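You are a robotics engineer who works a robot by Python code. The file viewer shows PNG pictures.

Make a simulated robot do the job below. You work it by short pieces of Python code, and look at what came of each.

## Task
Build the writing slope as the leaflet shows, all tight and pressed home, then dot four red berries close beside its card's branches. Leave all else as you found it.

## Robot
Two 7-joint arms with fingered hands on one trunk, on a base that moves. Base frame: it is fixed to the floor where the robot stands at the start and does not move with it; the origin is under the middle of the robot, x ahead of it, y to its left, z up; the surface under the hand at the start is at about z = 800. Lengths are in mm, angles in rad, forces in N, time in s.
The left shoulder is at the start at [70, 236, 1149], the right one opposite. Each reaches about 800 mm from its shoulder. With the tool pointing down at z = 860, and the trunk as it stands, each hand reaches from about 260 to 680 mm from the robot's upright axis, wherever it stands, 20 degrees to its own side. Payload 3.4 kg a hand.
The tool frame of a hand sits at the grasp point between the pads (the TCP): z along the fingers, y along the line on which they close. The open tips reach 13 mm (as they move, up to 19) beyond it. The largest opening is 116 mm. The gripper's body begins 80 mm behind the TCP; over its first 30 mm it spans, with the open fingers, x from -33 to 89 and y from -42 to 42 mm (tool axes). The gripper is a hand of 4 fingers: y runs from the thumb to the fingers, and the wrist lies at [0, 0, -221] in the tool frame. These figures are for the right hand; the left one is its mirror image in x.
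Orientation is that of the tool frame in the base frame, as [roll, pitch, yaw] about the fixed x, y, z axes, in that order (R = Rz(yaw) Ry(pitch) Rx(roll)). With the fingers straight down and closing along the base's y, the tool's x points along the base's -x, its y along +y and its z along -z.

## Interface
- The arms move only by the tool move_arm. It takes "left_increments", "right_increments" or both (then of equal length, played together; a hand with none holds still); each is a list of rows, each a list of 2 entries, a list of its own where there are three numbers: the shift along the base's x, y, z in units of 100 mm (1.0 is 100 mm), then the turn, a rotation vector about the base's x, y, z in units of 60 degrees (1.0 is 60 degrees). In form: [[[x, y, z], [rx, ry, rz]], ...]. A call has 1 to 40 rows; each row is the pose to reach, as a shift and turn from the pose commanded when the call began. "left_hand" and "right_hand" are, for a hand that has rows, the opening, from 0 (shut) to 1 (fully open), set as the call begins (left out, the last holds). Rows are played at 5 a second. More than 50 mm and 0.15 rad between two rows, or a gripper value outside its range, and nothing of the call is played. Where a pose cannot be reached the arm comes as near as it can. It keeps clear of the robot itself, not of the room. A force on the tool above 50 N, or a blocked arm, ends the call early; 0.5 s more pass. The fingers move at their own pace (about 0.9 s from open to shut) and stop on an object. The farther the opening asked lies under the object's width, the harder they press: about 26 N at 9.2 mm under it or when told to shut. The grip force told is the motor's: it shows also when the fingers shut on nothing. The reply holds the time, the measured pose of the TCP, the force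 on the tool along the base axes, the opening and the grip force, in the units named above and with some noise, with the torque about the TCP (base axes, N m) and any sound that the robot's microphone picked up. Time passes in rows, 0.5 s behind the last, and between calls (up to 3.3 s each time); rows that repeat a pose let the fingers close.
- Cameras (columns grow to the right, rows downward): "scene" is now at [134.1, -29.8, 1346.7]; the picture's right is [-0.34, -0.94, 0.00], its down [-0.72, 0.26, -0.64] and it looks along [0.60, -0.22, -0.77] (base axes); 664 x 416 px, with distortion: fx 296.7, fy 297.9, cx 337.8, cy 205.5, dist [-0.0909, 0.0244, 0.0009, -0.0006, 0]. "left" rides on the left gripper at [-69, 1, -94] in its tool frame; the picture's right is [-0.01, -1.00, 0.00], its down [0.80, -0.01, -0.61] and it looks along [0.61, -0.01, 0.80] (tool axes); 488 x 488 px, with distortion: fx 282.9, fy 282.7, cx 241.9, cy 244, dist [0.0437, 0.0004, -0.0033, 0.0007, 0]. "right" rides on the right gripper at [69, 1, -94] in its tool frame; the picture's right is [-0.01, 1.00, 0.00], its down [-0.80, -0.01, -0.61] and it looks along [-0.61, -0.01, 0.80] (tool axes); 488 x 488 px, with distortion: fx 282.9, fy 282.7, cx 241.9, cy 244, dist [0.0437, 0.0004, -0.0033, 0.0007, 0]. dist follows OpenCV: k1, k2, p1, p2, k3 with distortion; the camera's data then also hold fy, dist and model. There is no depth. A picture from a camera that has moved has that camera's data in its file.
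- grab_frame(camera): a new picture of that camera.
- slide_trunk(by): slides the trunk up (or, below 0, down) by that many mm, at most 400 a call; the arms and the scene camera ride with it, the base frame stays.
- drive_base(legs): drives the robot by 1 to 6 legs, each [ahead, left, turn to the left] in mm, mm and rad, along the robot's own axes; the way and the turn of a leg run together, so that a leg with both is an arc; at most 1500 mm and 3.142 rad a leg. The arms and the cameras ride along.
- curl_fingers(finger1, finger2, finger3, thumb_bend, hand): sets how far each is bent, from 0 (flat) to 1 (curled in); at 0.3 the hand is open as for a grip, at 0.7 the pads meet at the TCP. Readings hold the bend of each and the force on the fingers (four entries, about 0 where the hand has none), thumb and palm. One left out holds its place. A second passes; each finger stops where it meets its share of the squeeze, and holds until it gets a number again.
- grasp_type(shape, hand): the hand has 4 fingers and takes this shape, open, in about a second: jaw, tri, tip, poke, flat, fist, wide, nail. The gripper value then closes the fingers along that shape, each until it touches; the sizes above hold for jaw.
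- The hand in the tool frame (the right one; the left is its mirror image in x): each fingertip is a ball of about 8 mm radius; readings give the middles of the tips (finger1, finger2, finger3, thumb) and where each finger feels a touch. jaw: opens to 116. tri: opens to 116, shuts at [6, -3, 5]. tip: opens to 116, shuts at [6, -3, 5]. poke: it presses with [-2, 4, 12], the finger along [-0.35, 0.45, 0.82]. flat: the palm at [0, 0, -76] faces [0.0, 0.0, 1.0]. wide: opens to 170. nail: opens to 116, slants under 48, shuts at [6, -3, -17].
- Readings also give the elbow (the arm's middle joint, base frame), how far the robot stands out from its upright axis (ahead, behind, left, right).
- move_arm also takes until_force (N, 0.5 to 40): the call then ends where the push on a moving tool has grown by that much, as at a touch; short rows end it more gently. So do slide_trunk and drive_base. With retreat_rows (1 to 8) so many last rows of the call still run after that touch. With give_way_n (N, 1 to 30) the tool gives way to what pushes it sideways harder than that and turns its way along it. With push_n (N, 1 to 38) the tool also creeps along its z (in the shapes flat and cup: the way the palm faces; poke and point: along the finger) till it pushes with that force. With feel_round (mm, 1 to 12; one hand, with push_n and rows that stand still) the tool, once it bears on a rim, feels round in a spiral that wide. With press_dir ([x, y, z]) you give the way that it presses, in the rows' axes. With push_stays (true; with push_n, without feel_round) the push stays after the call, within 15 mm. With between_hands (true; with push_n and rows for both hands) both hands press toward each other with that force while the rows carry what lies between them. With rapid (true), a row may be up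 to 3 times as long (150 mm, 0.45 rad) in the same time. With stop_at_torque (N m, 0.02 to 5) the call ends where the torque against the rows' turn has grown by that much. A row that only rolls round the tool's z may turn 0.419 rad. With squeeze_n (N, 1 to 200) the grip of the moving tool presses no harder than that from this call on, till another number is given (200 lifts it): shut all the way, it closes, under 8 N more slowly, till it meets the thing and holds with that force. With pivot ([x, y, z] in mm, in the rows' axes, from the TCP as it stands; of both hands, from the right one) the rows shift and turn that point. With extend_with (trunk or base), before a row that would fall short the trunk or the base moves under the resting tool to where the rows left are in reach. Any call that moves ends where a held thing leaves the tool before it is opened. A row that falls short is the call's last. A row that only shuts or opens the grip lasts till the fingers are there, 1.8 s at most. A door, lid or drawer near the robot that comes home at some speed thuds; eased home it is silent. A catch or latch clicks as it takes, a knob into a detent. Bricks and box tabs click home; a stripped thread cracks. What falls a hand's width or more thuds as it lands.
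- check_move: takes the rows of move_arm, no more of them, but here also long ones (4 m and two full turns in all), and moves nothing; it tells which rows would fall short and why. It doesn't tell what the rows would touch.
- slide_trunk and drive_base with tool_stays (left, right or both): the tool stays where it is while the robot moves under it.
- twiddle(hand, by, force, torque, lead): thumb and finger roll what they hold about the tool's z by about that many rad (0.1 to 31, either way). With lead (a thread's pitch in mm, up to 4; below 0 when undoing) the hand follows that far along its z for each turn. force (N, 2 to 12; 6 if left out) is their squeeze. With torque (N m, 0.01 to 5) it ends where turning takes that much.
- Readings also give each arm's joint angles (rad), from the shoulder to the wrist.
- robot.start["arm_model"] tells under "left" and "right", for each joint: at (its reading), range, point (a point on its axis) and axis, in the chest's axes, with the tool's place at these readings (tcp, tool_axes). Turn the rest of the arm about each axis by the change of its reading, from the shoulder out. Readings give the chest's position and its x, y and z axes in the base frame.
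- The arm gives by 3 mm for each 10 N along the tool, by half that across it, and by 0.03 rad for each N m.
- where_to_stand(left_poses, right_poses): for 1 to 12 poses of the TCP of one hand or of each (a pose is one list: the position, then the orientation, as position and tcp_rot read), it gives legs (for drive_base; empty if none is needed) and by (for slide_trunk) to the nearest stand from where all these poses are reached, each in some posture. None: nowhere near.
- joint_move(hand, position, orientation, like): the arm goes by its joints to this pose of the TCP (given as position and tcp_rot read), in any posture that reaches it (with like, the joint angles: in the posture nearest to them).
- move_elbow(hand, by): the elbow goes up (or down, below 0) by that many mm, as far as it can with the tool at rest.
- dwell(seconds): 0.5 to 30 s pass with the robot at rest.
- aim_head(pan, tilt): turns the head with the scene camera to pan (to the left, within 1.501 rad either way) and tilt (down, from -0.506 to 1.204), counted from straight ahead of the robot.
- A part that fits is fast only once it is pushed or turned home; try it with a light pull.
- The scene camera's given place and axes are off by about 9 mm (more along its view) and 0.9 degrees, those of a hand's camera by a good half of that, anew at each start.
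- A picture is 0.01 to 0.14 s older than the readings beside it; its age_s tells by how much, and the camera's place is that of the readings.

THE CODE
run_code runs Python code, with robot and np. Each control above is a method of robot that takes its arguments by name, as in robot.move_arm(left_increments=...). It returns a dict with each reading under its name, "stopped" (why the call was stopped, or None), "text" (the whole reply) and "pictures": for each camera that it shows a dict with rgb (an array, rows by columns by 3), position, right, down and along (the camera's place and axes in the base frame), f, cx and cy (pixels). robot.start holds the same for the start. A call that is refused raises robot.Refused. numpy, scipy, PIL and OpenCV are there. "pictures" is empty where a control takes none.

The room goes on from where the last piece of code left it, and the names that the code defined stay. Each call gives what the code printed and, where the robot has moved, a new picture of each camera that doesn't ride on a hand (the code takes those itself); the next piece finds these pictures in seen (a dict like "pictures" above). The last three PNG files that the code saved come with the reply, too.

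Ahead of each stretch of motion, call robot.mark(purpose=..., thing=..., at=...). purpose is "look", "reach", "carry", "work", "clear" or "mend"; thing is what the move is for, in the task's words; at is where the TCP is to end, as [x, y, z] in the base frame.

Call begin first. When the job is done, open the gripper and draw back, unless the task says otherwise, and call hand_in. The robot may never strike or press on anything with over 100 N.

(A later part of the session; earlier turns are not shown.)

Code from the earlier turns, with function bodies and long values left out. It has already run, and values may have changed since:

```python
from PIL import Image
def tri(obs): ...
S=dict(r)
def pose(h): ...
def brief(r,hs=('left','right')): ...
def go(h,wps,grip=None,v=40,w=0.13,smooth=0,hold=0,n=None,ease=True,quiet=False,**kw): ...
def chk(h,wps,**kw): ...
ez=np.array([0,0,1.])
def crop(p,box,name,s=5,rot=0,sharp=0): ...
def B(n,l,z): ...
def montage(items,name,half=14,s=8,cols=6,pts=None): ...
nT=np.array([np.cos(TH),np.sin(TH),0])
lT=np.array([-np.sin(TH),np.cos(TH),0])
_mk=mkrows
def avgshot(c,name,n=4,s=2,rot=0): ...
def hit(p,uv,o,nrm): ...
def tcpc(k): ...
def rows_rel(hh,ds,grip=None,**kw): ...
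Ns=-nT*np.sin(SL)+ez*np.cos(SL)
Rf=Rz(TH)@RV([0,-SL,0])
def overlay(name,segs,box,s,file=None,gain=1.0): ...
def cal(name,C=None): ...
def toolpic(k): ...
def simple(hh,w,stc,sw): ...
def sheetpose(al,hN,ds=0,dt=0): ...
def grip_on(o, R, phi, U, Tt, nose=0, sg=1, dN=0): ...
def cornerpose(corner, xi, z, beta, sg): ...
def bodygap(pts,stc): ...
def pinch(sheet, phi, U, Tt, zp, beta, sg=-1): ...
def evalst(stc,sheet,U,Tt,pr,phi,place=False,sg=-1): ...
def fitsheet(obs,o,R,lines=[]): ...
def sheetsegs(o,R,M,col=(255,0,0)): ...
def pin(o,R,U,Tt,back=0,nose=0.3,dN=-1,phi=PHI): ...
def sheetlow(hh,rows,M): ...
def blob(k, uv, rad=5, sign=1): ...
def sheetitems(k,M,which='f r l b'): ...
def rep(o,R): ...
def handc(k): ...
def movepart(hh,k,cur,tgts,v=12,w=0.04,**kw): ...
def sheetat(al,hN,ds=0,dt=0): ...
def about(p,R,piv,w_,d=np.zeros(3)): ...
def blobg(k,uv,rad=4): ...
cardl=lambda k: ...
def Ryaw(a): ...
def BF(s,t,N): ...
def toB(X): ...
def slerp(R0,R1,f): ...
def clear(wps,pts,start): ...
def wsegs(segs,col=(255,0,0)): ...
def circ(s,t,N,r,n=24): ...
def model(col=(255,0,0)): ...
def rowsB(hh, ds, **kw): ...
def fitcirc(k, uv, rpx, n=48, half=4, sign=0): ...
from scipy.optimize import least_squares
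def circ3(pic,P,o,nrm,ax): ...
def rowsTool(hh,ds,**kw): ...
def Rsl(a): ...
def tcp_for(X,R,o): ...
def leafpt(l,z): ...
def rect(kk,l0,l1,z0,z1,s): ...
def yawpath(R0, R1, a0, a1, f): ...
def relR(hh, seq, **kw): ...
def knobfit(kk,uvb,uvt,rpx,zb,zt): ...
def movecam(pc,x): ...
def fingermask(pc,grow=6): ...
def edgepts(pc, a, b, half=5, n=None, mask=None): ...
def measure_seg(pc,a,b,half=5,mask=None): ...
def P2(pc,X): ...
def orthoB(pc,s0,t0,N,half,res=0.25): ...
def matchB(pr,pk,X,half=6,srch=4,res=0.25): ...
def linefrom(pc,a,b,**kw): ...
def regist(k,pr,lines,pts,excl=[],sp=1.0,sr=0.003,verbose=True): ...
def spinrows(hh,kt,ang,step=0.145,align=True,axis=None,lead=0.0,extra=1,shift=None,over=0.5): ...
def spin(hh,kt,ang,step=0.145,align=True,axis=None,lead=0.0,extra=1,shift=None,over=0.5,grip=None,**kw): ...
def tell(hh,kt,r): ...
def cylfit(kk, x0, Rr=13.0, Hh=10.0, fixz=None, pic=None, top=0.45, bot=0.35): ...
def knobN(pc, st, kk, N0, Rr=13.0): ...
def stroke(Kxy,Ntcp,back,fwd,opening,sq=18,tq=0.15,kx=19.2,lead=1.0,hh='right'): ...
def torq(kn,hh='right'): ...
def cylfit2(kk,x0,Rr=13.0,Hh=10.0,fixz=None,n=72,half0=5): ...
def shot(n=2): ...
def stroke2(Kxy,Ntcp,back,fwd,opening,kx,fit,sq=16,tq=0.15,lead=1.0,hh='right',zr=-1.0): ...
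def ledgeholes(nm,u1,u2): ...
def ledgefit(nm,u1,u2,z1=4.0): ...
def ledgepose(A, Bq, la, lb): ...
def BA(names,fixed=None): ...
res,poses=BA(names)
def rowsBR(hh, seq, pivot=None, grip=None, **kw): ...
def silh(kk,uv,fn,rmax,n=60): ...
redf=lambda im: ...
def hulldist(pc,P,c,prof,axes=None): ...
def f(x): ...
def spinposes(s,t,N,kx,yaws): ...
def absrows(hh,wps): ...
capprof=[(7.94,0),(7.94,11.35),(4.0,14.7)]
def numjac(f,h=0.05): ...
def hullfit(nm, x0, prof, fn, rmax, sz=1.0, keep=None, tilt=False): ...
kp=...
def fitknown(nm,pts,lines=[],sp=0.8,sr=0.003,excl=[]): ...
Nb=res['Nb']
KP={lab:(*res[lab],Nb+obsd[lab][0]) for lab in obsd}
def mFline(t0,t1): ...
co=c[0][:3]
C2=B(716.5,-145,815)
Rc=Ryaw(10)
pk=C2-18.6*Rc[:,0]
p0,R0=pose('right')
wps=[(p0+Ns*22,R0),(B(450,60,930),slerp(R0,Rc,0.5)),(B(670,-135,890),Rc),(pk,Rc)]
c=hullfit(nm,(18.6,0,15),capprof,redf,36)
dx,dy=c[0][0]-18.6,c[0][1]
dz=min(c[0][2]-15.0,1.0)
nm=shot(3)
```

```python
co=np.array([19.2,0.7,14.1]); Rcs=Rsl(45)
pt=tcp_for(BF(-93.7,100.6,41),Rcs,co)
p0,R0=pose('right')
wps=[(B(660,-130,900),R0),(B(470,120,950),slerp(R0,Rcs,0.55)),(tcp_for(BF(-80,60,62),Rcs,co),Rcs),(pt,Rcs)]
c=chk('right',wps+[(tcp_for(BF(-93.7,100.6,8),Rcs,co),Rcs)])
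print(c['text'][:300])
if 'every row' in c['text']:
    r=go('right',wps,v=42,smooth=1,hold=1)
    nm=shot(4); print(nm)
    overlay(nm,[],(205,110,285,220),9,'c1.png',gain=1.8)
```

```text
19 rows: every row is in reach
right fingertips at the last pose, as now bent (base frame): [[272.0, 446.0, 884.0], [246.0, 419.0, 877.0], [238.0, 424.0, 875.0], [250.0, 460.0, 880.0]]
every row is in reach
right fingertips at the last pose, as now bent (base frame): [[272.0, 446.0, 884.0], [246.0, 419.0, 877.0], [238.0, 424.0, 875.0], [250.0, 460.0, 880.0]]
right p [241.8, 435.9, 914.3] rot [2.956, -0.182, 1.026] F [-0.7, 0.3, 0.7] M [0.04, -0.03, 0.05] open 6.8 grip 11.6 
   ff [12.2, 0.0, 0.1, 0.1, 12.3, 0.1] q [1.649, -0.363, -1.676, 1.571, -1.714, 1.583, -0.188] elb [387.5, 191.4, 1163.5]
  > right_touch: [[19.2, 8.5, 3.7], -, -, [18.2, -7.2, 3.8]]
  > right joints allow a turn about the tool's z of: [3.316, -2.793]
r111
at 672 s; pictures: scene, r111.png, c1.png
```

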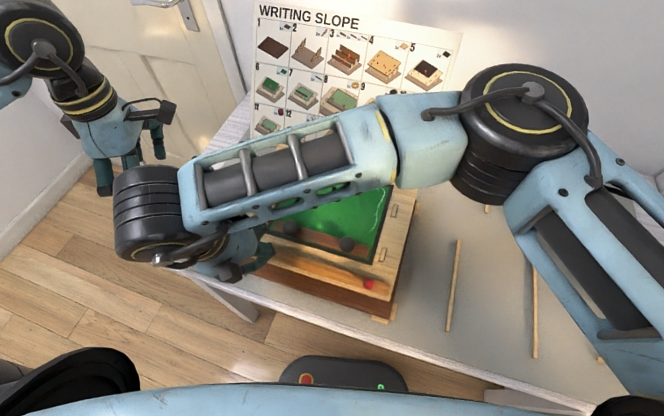

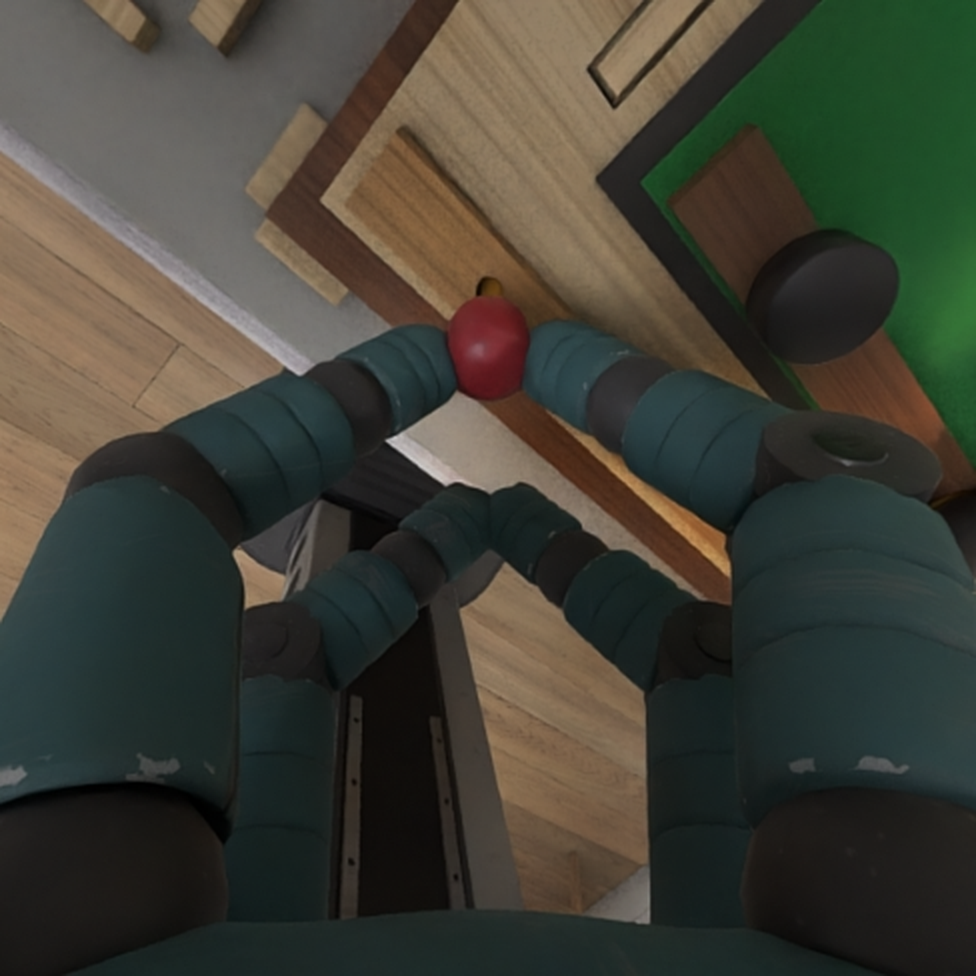

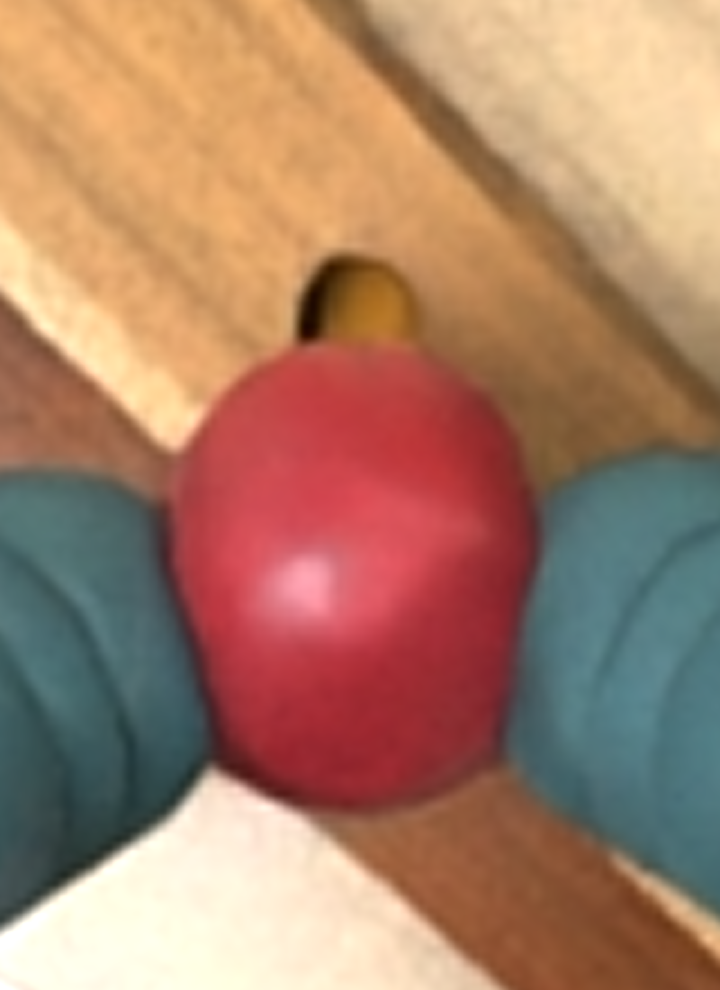

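```python
pts=[((297.8,89.2),KP['matFL']),((245.5,144.1),(-93.7,100.7,Nb+10))]
mL=((-58,res['mL'][0]+res['mL'][1]*-58,Nb+2),(-25,res['mL'][0]+res['mL'][1]*-25,Nb+2))
pc,pt2,Rt2=fitknown('r111',pts,[mFline(45,95),mL])
c=hullfit('r111',(19.2,0.7,14.1),capprof,lambda im:im[...,0]-2*im[...,1],36,keep=kp); print(c); co=c[0][:3]
cb=toB(pt2+Rt2@co); sb=toB(hit(pc,(245.5,144.1),BF(0,0,Nb+10),Ns)); print('cap',cb,'stud',sb,Rf.T@Rt2[:,2]); 
p,R=pose('right'); print(toB(p+R@co))
```

```text
r111 moved [ 1.  -1.1 -0. ] [-0.001 -0.001 -0.002] res [-0.  -0.3  0.1  0. ] [16, 9]
(array([19.6 ,  0.76, 14.16,  0.  ]), 0.2, 46)
cap [-94.016 101.878  40.89 ] stud [-93.713 100.745  11.932] [-0.005 -0.004 -1.   ]
[-93.335 100.708  41.882]
at 672 s; pictures: none, as the robot has not moved
```

```python
d=(0.3,-1.1)
r=rowsBR('right',[(d[0],d[1],z) for z in (-8,-15,-19,-21.5,-23.5,-25.5,-27.5,-29.5,-31.5,-33.5)],pivot=co,until_force=4)
nm=shot(3); print(nm)
```

```text
t 675 yaw 45 q7 -0.192 at [-93.7  99.7  11.5] F [-1.8  0.8 -0.8] Mk [ 0.018 -0.01  -0.03 ] ff [12.0, 0.0, 0.1, 0.0, 13.2, 0.0] open 6.9 stopped in row 10 (right hand): the force on the tool changed by as much as was asked; the commanded pose now lies on the row's line, as far along as the tool got
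['heard: snap']
r112
at 675 s; pictures: scene, r112.png
```

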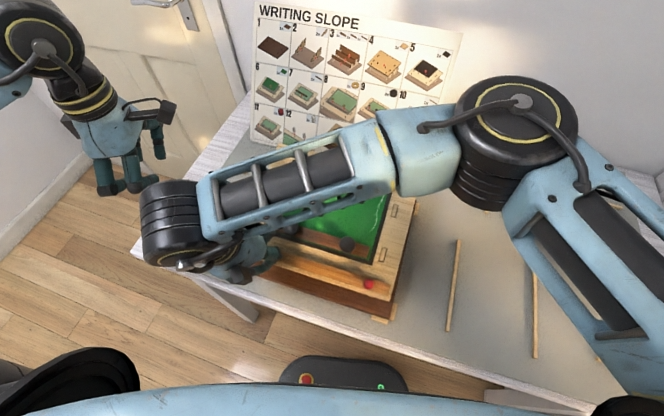

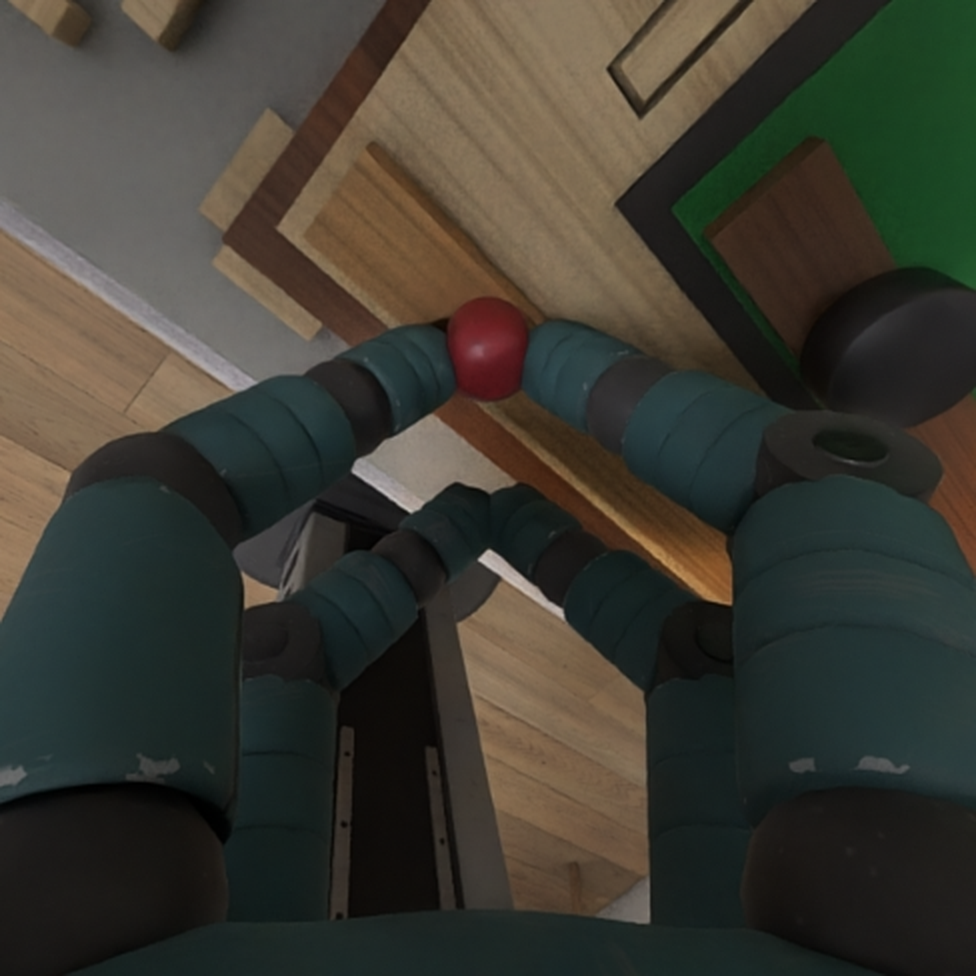

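```python
robot.mark(purpose="work",thing="red cap",at=[float(v) for v in pose('right')[0]-Ns*1.0])
r=rowsBR('right',[(0.2,0,-1.0)]+[(0.2,0,-2.5)]*5,pivot=co,push_n=12,squeeze_n=24,grip=0.0)
print(S.get('right_touch'),S['right_mean force'])
r=rowsBR('right',[(0,0,2.0),(0,0,4.0),(0,0,5.3),(0,0,5.3),(0,0,5.3)],pivot=co)
print(S.get('right_touch'),S['right_mean force'])
nm=shot(2); print(nm)
```

```text
t 676 yaw 45 q7 -0.19 at [-92.9  98.8  10. ] F [-0.2 -0.4 11.4] Mk [-0.017 -0.01   0.009] ff [29.2, 0.0, 0.0, 0.0, 30.1, 0.1] open 8.0 None
[[18.1, 8.3, 4.6], None, None, [19.2, -7.9, 4.9]] [-4.25, -1.7, 13.2]
t 678 yaw 45 q7 -0.194 at [-91.9  99.2  11.8] F [-0.9  0.7 -2.7] Mk [-0.     0.019  0.017] ff [22.9, 0.0, 0.1, 0.0, 23.8, 0.0] open 7.4 None
[[18.8, 7.9, 4.0], None, None, [19.1, -7.4, 3.9]] [-0.32, -0.04, -1.8]
r113
at 678 s; pictures: scene, r113.png
```

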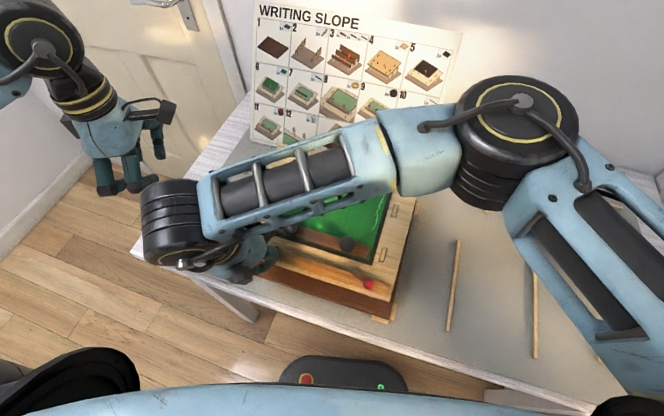

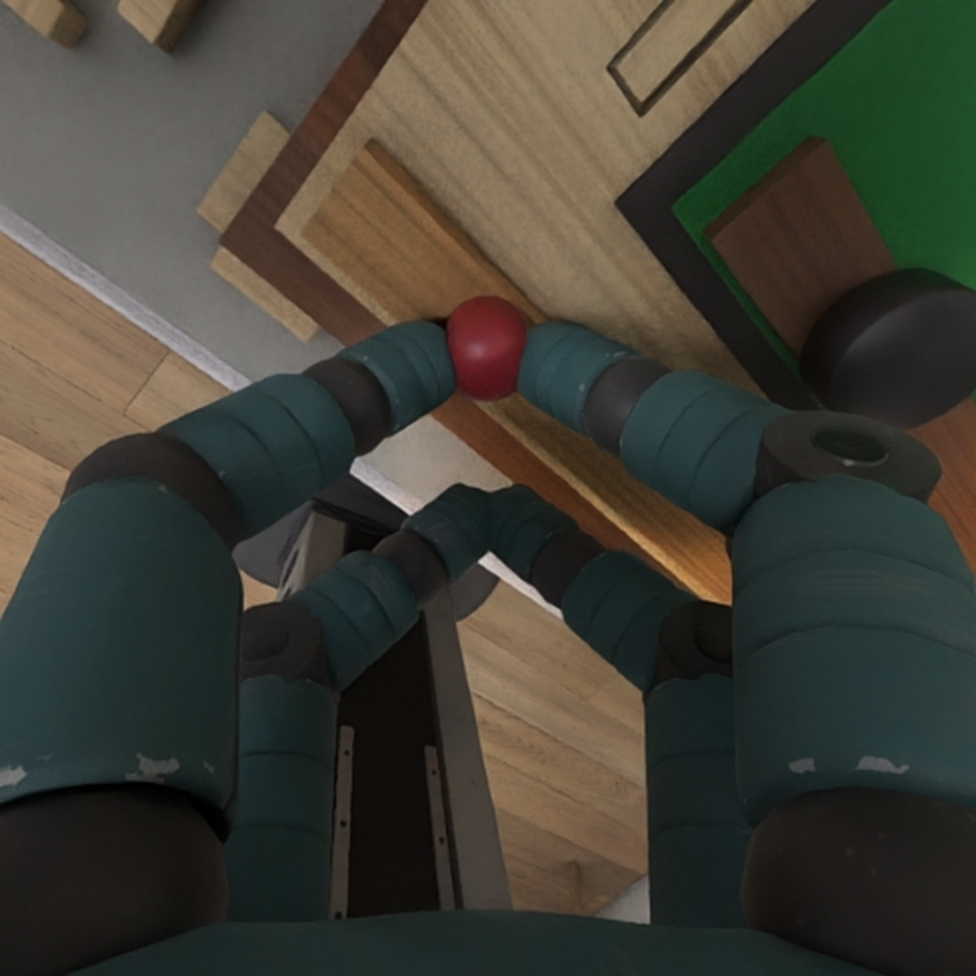

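```python
robot.mark(purpose="clear",thing="red cap",at=[float(v) for v in pose('right')[0]+Ns*30])
r=rowsB('right',[(0,0,-0.5),(0,0,0.5),(0,0,11),(0,0,30)],grip=0.19)
nm=shot(2); print(nm)
S1=B(645.3,114.0,824); Rs1=Ryaw(-90)
pk=S1+18.8*Rs1[:,0]; pk[2]=864
robot.mark(purpose="reach",thing="white sleeve",at=[float(pk[0]),float(pk[1]),832.0])
p0,R0=pose('right')
wps=[(tcp_for(BF(-50,40,70),R0,co),yawpath(R0,Rs1,45,-90,0.2)),(B(520,130,975),yawpath(R0,Rs1,45,-90,0.7)),(B(630,85,915),Rs1),(pk,Rs1)]
c=chk('right',wps)
if 'every row' in c['text']:
    r=go('right',wps,v=45,w=0.145,smooth=1,hold=1)
    nm=shot(4); print(nm)
```

```text
right p [243.6, 434.1, 912.5] rot [2.957, -0.179, 1.027] F [0.4, 0.3, -0.1] M [-0.01, 0.02, -0.03] open 22.6 grip 0.1 
   ff [0.1, 0.1, 0.1, 0.0, 0.1, 0.1] q [1.653, -0.356, -1.681, 1.58, -1.71, 1.576, -0.187] elb [385.3, 188.3, 1165.1]
  > right joints allow a turn about the tool's z of: [3.316, -2.793]
   T [334.7 368.5 912.5] F(T) [ 0.5  0.2 -0.1] M(T) [-0.01  0.02 -0.03]
r114
21 rows: every row is in reach
right fingertips at the last pose, as now bent (base frame): [[592.0, 215.0, 861.0], [584.0, 252.0, 860.0], [621.0, 261.0, 860.0], [629.0, 224.0, 861.0]]
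right p [607.5, 236.8, 865.0] rot [3.139, -0.009, -1.347] F [-0.2, 1.1, -0.3] M [0.02, 0.01, -0.03] open 22.6 grip 0.0 
   ff [0.0, 0.0, 0.0, 0.0, 0.0, 0.0] q [1.468, 0.618, -1.616, 1.435, -1.642, 1.461, 1.054] elb [489.3, -43.9, 1128.0]
  > right joints allow a turn about the tool's z of: [1.92, -4.014]
r115
at 684 s; pictures: scene, r114.png, r115.png
```

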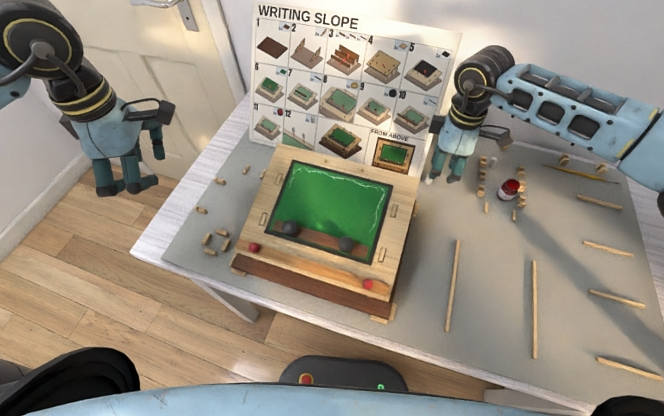

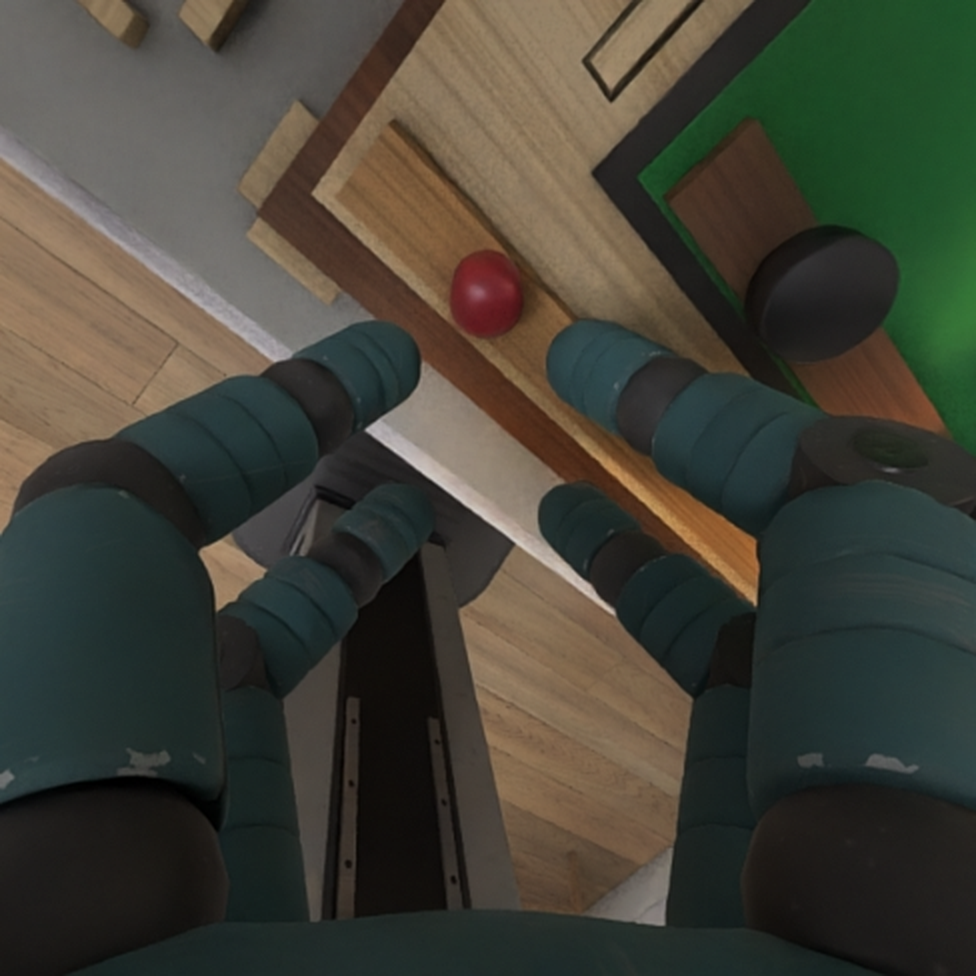

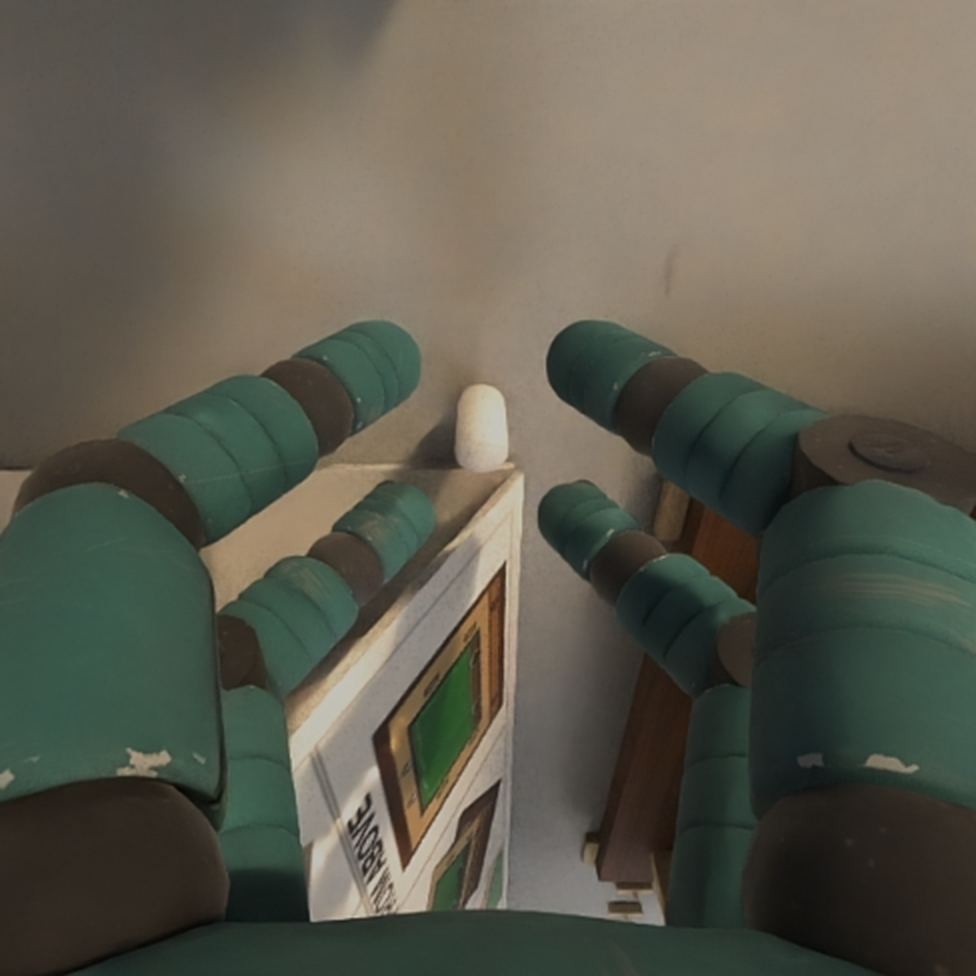

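```python
whf=lambda im:im.sum(2)
views=[('r115',(240.5,213.5),28),('r69',(295.5,314),32)]
SP=[(k_,silh(k_,u,whf,rm,n=72)) for k_,u,rm in views]
def f(x):
    out=[]
    for i,(k_,P) in enumerate(SP):
        dd=x[6+3*i:9+3*i]; out+=[hulldist(cal(k_),P,B(x[0]+dd[0],x[1]+dd[1],809.2+dd[2]),[(x[2],0),(x[2],x[3]),(x[4],x[5])]),dd/0.8*0.5]
    return np.concatenate(out)
s_=least_squares(f,[645.3,114,7,24,4,28]+[0.01]*6,loss='soft_l1',f_scale=0.3,jac=numjac(f),max_nfev=30)
print(s_.x[:6].round(2),np.median(abs(s_.fun)),s_.x[6:].round(1))
x=s_.x; slprof=[(x[2],0),(x[2],x[3]),(x[4],x[5])]
def profsegs(c,prof,axes,col=(255,0,0)):
    e1,e2,e3=axes; A_=np.linspace(0,2*np.pi,40)
    return [(col,[c+e3*z+r_*(np.cos(a)*e1+np.sin(a)*e2) for a in A_]) for r_,z in prof]
overlay('r115',profsegs(B(x[0]+x[6],x[1]+x[7],809.2+x[8]),slprof,(nT,lT,ez)),(210,180,270,245),12,'c1.png',gain=1.1)
overlay('r69',profsegs(B(x[0]+x[9],x[1]+x[10],809.2+x[11]),slprof,(nT,lT,ez)),(265,280,325,350),12,'c2.png',gain=1.1)
zb=pose('right')[0][2]-809.2
print(zb,hullfit('r115',(-18.8,0,zb),slprof,whf,28))
```

```text
[645.89 113.52   6.88  24.17   4.37  26.82] 0.18852190205173205 [-0.1  0.2  0.   0.1 -0.2 -0.1]
55.799999999999955 (array([-18.19,  -1.  ,  54.77,   0.  ]), 0.2, 72)
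at 684 s; pictures: c1.png, c2.png
```

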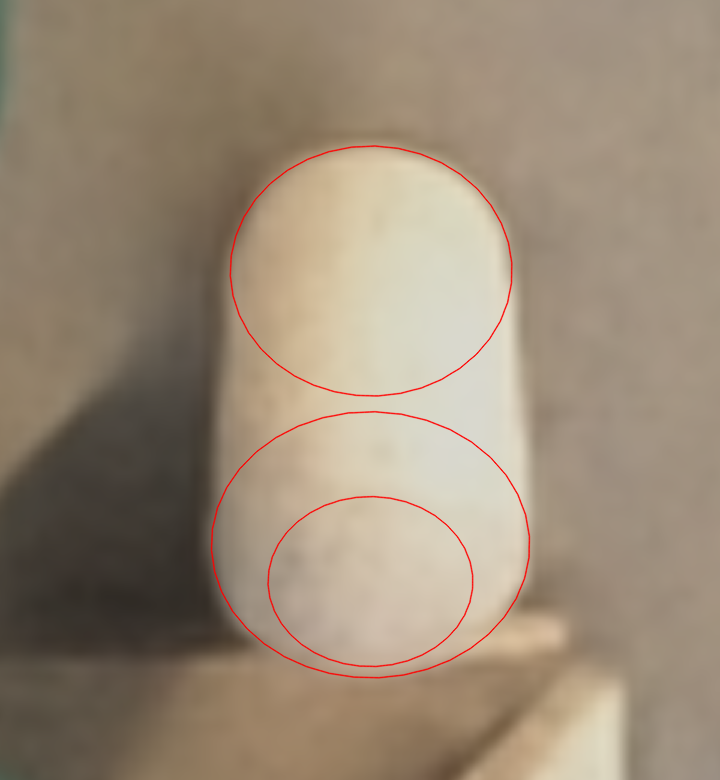

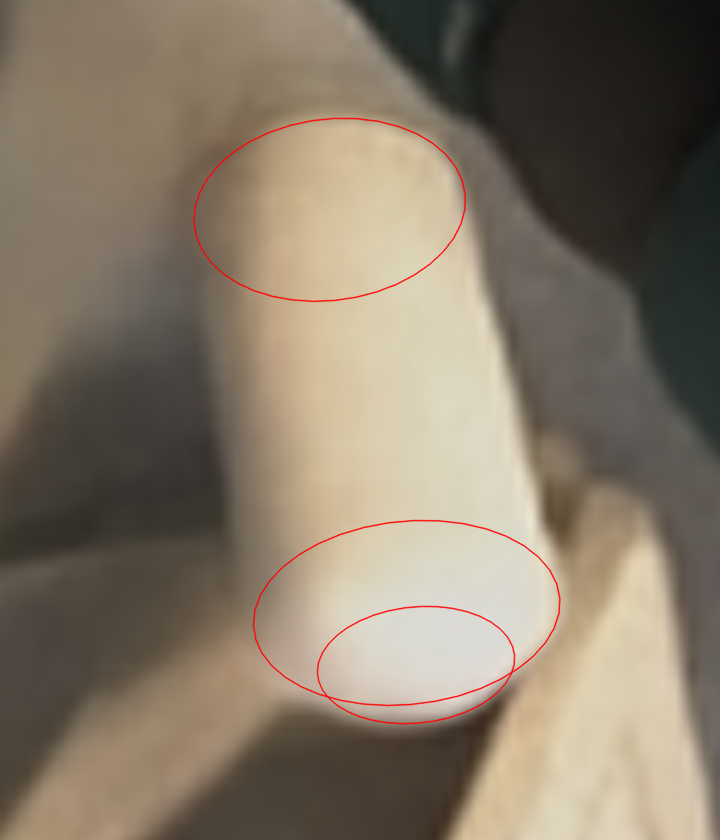

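```python
slprof=[(7.0,0),(7.0,24.2),(4.4,26.9)]
dx,dy,dz=0.3,-1.0,36.2
r=rowsTool('right',[(dx,dy,10),(dx,dy,22),(dx,dy,31),(dx,dy,dz),(dx,dy,dz)])
nm=shot(3); c=hullfit(nm,(-18.7,0,19),slprof,whf,38,sz=0.6,keep=lambda d:d[1]<18); print(nm,c)
overlay(nm,profsegs(tcpc(nm)[0]+tcpc(nm)[1]@c[0][:3],slprof,(tcpc(nm)[1][:,0],tcpc(nm)[1][:,1],-tcpc(nm)[1][:,2])),(205,210,280,300),10,'c1.png',gain=1.1)
```

```text
right p [607.8, 238.1, 828.2] rot [3.139, -0.009, -1.347] F [-0.2, -0.2, 0.0] M [-0.02, -0.01, -0.02] open 22.6 grip 0.0 
   ff [0.0, 0.0, 0.0, 0.1, 0.1, 0.0] q [1.408, 0.593, -1.641, 1.388, -1.677, 1.396, 1.042] elb [490.5, -37.5, 1107.5]
  > right joints allow a turn about the tool's z of: [1.92, -4.014]
   T [645.7  95.8 828.2] F(T) [-0.2 -0.2  0. ] M(T) [-0.02 -0.01 -0.02]
r116 (array([-1.91,  1.69, -4.01,  0.  ]), 1.05, 56)
at 686 s; pictures: scene, r116.png, c1.png
```

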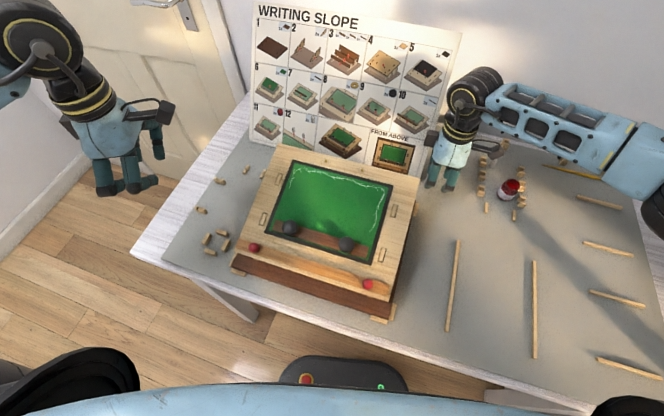

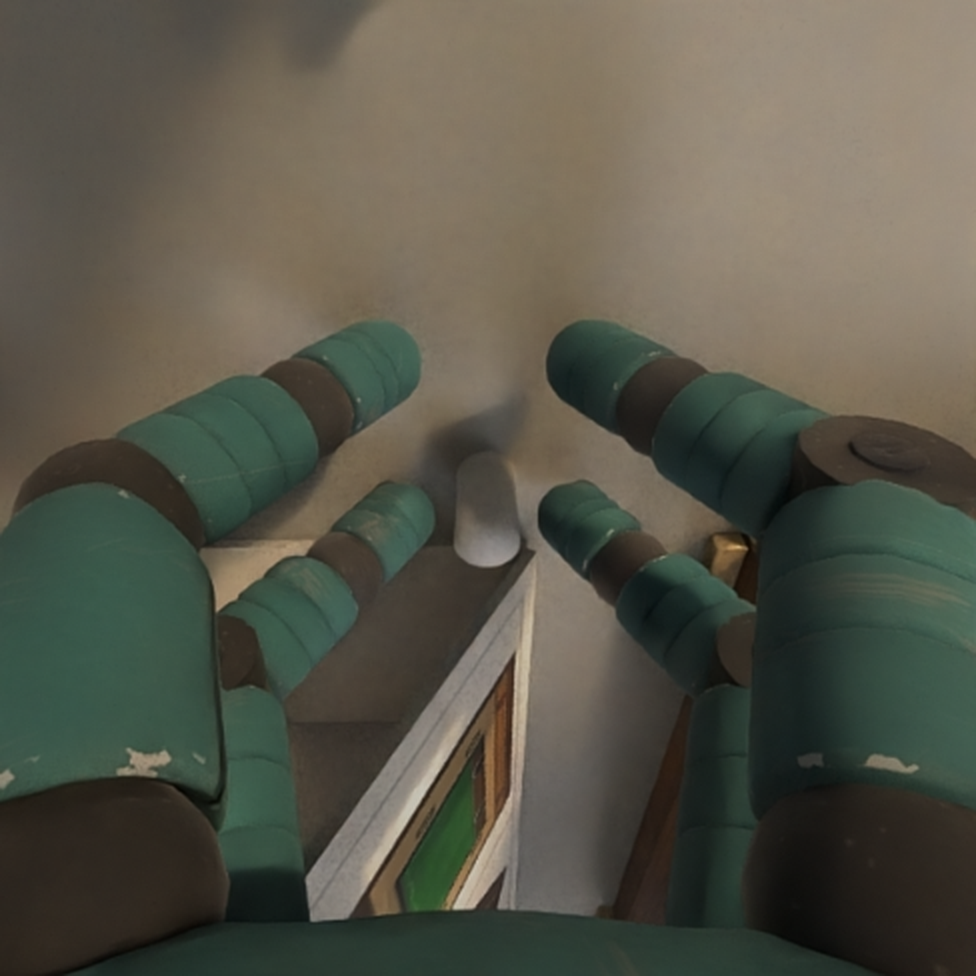

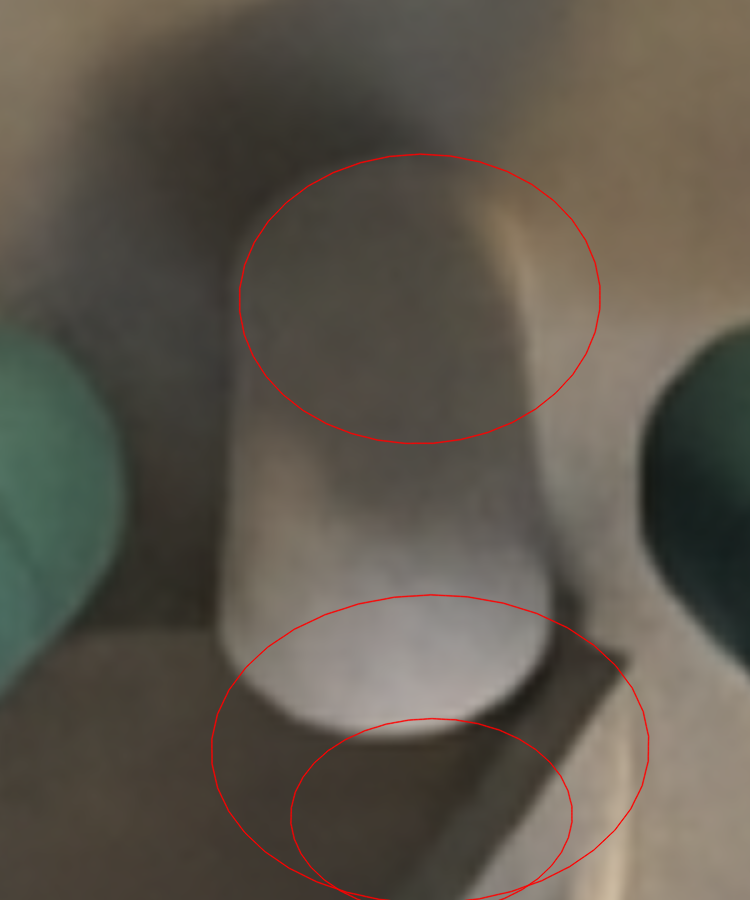

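```python
import inspect
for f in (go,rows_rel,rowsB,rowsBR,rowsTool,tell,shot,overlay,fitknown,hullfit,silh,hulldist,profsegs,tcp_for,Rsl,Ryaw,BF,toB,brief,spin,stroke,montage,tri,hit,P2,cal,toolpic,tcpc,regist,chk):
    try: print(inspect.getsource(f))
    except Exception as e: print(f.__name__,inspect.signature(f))
print(slprof); print(KP)
```

```text
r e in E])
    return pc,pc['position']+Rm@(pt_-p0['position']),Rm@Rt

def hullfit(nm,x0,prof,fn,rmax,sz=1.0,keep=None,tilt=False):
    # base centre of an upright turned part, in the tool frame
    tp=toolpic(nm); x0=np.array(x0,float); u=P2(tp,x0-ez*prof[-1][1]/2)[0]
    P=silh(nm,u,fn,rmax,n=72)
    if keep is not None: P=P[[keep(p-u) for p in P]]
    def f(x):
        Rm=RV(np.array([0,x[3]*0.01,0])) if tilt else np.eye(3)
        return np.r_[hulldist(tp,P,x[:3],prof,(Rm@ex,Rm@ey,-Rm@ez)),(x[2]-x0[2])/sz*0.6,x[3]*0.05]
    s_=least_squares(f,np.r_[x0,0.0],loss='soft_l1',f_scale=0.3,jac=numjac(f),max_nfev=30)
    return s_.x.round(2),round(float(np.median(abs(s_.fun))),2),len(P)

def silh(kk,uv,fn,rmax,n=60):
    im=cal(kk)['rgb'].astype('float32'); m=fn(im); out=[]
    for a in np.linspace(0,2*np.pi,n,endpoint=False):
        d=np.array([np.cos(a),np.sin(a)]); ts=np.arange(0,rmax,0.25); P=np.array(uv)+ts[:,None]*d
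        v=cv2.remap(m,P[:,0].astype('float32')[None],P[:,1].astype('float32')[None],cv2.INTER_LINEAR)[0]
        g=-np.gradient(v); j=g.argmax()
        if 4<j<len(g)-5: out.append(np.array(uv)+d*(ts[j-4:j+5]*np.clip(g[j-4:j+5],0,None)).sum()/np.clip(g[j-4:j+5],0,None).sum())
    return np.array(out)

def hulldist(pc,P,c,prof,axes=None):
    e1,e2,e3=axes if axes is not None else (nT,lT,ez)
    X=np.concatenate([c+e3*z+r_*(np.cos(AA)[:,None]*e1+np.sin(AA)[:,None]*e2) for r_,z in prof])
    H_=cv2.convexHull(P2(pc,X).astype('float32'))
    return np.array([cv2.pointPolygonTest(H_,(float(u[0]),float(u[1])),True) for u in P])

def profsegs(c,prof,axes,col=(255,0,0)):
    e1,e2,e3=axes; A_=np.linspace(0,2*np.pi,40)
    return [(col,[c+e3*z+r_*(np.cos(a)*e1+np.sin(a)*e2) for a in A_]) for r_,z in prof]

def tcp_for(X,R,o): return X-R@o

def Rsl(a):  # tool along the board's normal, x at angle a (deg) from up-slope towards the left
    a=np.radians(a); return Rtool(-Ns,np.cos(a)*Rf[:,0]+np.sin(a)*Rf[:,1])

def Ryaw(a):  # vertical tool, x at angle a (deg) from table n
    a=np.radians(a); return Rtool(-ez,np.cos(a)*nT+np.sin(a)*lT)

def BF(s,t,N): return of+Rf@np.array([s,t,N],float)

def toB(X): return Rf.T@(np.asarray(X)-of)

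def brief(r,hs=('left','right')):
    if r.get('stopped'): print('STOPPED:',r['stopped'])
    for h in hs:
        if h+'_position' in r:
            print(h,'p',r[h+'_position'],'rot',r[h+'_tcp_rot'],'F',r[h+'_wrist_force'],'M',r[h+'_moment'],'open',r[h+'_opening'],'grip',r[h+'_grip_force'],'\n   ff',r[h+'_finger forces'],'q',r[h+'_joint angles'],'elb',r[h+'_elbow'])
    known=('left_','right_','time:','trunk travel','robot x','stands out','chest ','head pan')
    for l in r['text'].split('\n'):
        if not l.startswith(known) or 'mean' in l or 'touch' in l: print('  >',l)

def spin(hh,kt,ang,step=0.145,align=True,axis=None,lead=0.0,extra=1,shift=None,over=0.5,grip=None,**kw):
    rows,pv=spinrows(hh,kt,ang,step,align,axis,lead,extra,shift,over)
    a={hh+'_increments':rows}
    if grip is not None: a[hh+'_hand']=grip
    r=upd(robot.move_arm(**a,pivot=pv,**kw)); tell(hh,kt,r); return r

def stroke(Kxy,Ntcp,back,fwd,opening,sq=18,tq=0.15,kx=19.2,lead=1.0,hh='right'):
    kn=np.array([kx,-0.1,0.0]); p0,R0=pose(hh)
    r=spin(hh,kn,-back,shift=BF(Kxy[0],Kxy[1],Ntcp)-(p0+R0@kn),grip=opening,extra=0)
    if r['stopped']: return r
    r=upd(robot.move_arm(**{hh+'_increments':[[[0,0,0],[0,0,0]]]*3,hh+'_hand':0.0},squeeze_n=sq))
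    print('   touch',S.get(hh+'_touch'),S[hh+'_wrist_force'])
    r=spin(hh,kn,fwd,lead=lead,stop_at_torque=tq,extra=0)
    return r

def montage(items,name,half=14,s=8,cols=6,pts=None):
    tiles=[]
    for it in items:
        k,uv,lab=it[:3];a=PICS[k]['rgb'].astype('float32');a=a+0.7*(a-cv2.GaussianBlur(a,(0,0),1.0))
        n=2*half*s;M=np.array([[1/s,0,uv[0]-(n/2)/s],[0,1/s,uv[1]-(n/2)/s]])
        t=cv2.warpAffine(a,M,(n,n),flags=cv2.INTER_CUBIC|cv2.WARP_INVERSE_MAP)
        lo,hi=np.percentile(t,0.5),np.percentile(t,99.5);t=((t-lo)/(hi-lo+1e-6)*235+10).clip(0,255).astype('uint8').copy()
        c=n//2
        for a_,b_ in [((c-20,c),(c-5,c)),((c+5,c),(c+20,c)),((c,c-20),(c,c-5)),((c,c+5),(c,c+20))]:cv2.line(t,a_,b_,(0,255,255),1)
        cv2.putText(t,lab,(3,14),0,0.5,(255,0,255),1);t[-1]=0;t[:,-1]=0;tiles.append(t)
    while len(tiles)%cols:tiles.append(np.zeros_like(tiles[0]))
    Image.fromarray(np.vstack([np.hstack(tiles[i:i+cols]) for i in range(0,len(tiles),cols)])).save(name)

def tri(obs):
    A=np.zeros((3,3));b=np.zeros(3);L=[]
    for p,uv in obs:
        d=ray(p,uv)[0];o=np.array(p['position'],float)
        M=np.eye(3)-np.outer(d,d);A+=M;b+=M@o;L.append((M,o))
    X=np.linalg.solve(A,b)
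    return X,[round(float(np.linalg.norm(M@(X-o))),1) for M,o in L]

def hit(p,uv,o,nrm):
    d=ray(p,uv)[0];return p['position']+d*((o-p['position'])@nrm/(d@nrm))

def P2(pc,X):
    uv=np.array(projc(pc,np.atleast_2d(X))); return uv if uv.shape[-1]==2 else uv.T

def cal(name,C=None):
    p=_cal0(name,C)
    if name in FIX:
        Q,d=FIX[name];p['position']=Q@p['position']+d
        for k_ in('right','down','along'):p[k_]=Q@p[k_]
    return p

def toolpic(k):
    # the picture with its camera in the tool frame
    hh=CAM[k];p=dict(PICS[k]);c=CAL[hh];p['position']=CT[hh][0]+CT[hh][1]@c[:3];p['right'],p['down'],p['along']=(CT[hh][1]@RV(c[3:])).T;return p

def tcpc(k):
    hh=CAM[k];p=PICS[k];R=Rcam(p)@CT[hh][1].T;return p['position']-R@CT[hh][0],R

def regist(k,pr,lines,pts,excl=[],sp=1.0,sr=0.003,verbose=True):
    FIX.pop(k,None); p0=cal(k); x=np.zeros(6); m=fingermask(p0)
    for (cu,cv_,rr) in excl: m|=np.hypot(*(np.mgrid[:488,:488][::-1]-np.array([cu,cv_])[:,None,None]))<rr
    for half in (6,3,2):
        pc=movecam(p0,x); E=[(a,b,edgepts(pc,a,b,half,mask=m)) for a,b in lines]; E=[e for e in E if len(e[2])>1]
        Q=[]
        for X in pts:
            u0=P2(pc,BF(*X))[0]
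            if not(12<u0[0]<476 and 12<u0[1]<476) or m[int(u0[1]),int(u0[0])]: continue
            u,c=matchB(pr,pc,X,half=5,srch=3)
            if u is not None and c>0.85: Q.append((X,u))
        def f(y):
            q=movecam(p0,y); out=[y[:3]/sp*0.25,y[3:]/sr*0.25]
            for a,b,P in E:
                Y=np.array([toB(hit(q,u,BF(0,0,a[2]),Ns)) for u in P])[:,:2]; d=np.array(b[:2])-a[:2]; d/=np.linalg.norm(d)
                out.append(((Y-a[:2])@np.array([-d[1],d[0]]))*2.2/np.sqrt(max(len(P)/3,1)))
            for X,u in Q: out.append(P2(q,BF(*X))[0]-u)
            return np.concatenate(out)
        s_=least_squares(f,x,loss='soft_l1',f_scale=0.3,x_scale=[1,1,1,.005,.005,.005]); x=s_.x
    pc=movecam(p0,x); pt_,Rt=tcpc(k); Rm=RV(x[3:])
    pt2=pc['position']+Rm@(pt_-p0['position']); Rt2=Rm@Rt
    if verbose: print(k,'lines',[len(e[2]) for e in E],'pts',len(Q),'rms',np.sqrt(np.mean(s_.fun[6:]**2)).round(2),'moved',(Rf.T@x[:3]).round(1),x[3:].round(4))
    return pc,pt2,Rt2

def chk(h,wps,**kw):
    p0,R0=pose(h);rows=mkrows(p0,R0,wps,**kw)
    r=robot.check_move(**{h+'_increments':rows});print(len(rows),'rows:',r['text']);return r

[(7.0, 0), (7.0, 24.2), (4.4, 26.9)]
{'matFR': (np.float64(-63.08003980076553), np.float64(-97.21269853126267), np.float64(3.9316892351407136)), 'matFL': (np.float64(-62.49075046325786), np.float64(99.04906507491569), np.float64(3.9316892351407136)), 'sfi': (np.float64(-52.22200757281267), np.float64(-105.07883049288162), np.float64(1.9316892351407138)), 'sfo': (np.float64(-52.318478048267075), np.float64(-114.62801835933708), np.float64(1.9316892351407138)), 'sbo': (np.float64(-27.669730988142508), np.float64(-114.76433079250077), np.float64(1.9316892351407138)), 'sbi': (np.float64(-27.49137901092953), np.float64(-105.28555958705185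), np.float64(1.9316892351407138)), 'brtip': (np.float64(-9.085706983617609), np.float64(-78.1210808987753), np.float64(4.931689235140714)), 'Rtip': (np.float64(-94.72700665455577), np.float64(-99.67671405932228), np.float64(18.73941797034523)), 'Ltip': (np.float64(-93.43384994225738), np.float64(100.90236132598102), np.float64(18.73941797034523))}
at 686 s; pictures: none, as the robot has not moved
```

```python
ims=[cal(k)['rgb'] for k in ('r77','r89','r116')]
Image.fromarray(np.hstack(ims)).resize((488*3*4//3,488*4//3),Image.LANCZOS).save('v1.png')
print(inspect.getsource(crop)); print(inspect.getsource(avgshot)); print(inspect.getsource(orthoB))
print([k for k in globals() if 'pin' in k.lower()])
```

```text
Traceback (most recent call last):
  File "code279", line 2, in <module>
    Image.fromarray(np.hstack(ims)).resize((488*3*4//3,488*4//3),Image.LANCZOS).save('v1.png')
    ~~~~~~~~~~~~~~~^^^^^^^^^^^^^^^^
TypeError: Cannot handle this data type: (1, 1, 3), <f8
at 686 s; pictures: none, as the robot has not moved
```

```python
ims=[cal(k)['rgb'] for k in ('r77','r89','r116')]
Image.fromarray(np.hstack(ims).clip(0,255).astype('uint8')).resize((488*3*4//3,488*4//3),Image.LANCZOS).save('v1.png')
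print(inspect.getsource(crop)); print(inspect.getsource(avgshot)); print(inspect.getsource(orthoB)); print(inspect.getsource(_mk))
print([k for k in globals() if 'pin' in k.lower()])
avgshot('scene','s68',n=3)
```

```text
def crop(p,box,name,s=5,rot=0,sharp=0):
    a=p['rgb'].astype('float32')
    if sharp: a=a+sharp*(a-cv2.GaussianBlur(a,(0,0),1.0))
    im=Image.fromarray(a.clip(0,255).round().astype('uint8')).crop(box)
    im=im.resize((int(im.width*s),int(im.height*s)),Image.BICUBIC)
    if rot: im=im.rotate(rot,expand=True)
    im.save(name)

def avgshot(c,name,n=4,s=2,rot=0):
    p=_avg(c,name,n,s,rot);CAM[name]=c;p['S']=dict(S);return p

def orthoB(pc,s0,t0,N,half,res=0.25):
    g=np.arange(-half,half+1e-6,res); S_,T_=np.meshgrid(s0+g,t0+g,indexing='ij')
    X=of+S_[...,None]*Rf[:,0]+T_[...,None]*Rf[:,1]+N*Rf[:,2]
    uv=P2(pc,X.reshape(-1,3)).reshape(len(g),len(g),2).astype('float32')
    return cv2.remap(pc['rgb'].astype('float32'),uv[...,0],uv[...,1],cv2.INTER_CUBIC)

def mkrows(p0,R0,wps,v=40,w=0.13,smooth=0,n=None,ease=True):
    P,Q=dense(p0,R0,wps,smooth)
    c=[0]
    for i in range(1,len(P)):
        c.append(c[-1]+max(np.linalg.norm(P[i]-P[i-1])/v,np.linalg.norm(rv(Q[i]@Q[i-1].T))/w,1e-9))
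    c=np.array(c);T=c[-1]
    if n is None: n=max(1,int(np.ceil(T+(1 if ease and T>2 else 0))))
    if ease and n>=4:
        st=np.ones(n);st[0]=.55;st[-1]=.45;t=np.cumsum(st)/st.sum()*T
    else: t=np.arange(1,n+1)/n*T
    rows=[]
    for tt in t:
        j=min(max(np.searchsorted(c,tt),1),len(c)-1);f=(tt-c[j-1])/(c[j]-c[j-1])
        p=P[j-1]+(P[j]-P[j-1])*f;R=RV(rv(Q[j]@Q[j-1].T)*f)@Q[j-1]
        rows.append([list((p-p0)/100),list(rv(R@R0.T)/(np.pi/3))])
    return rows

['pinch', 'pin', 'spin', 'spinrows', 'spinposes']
at 686 s; pictures: v1.png, s68.png
```

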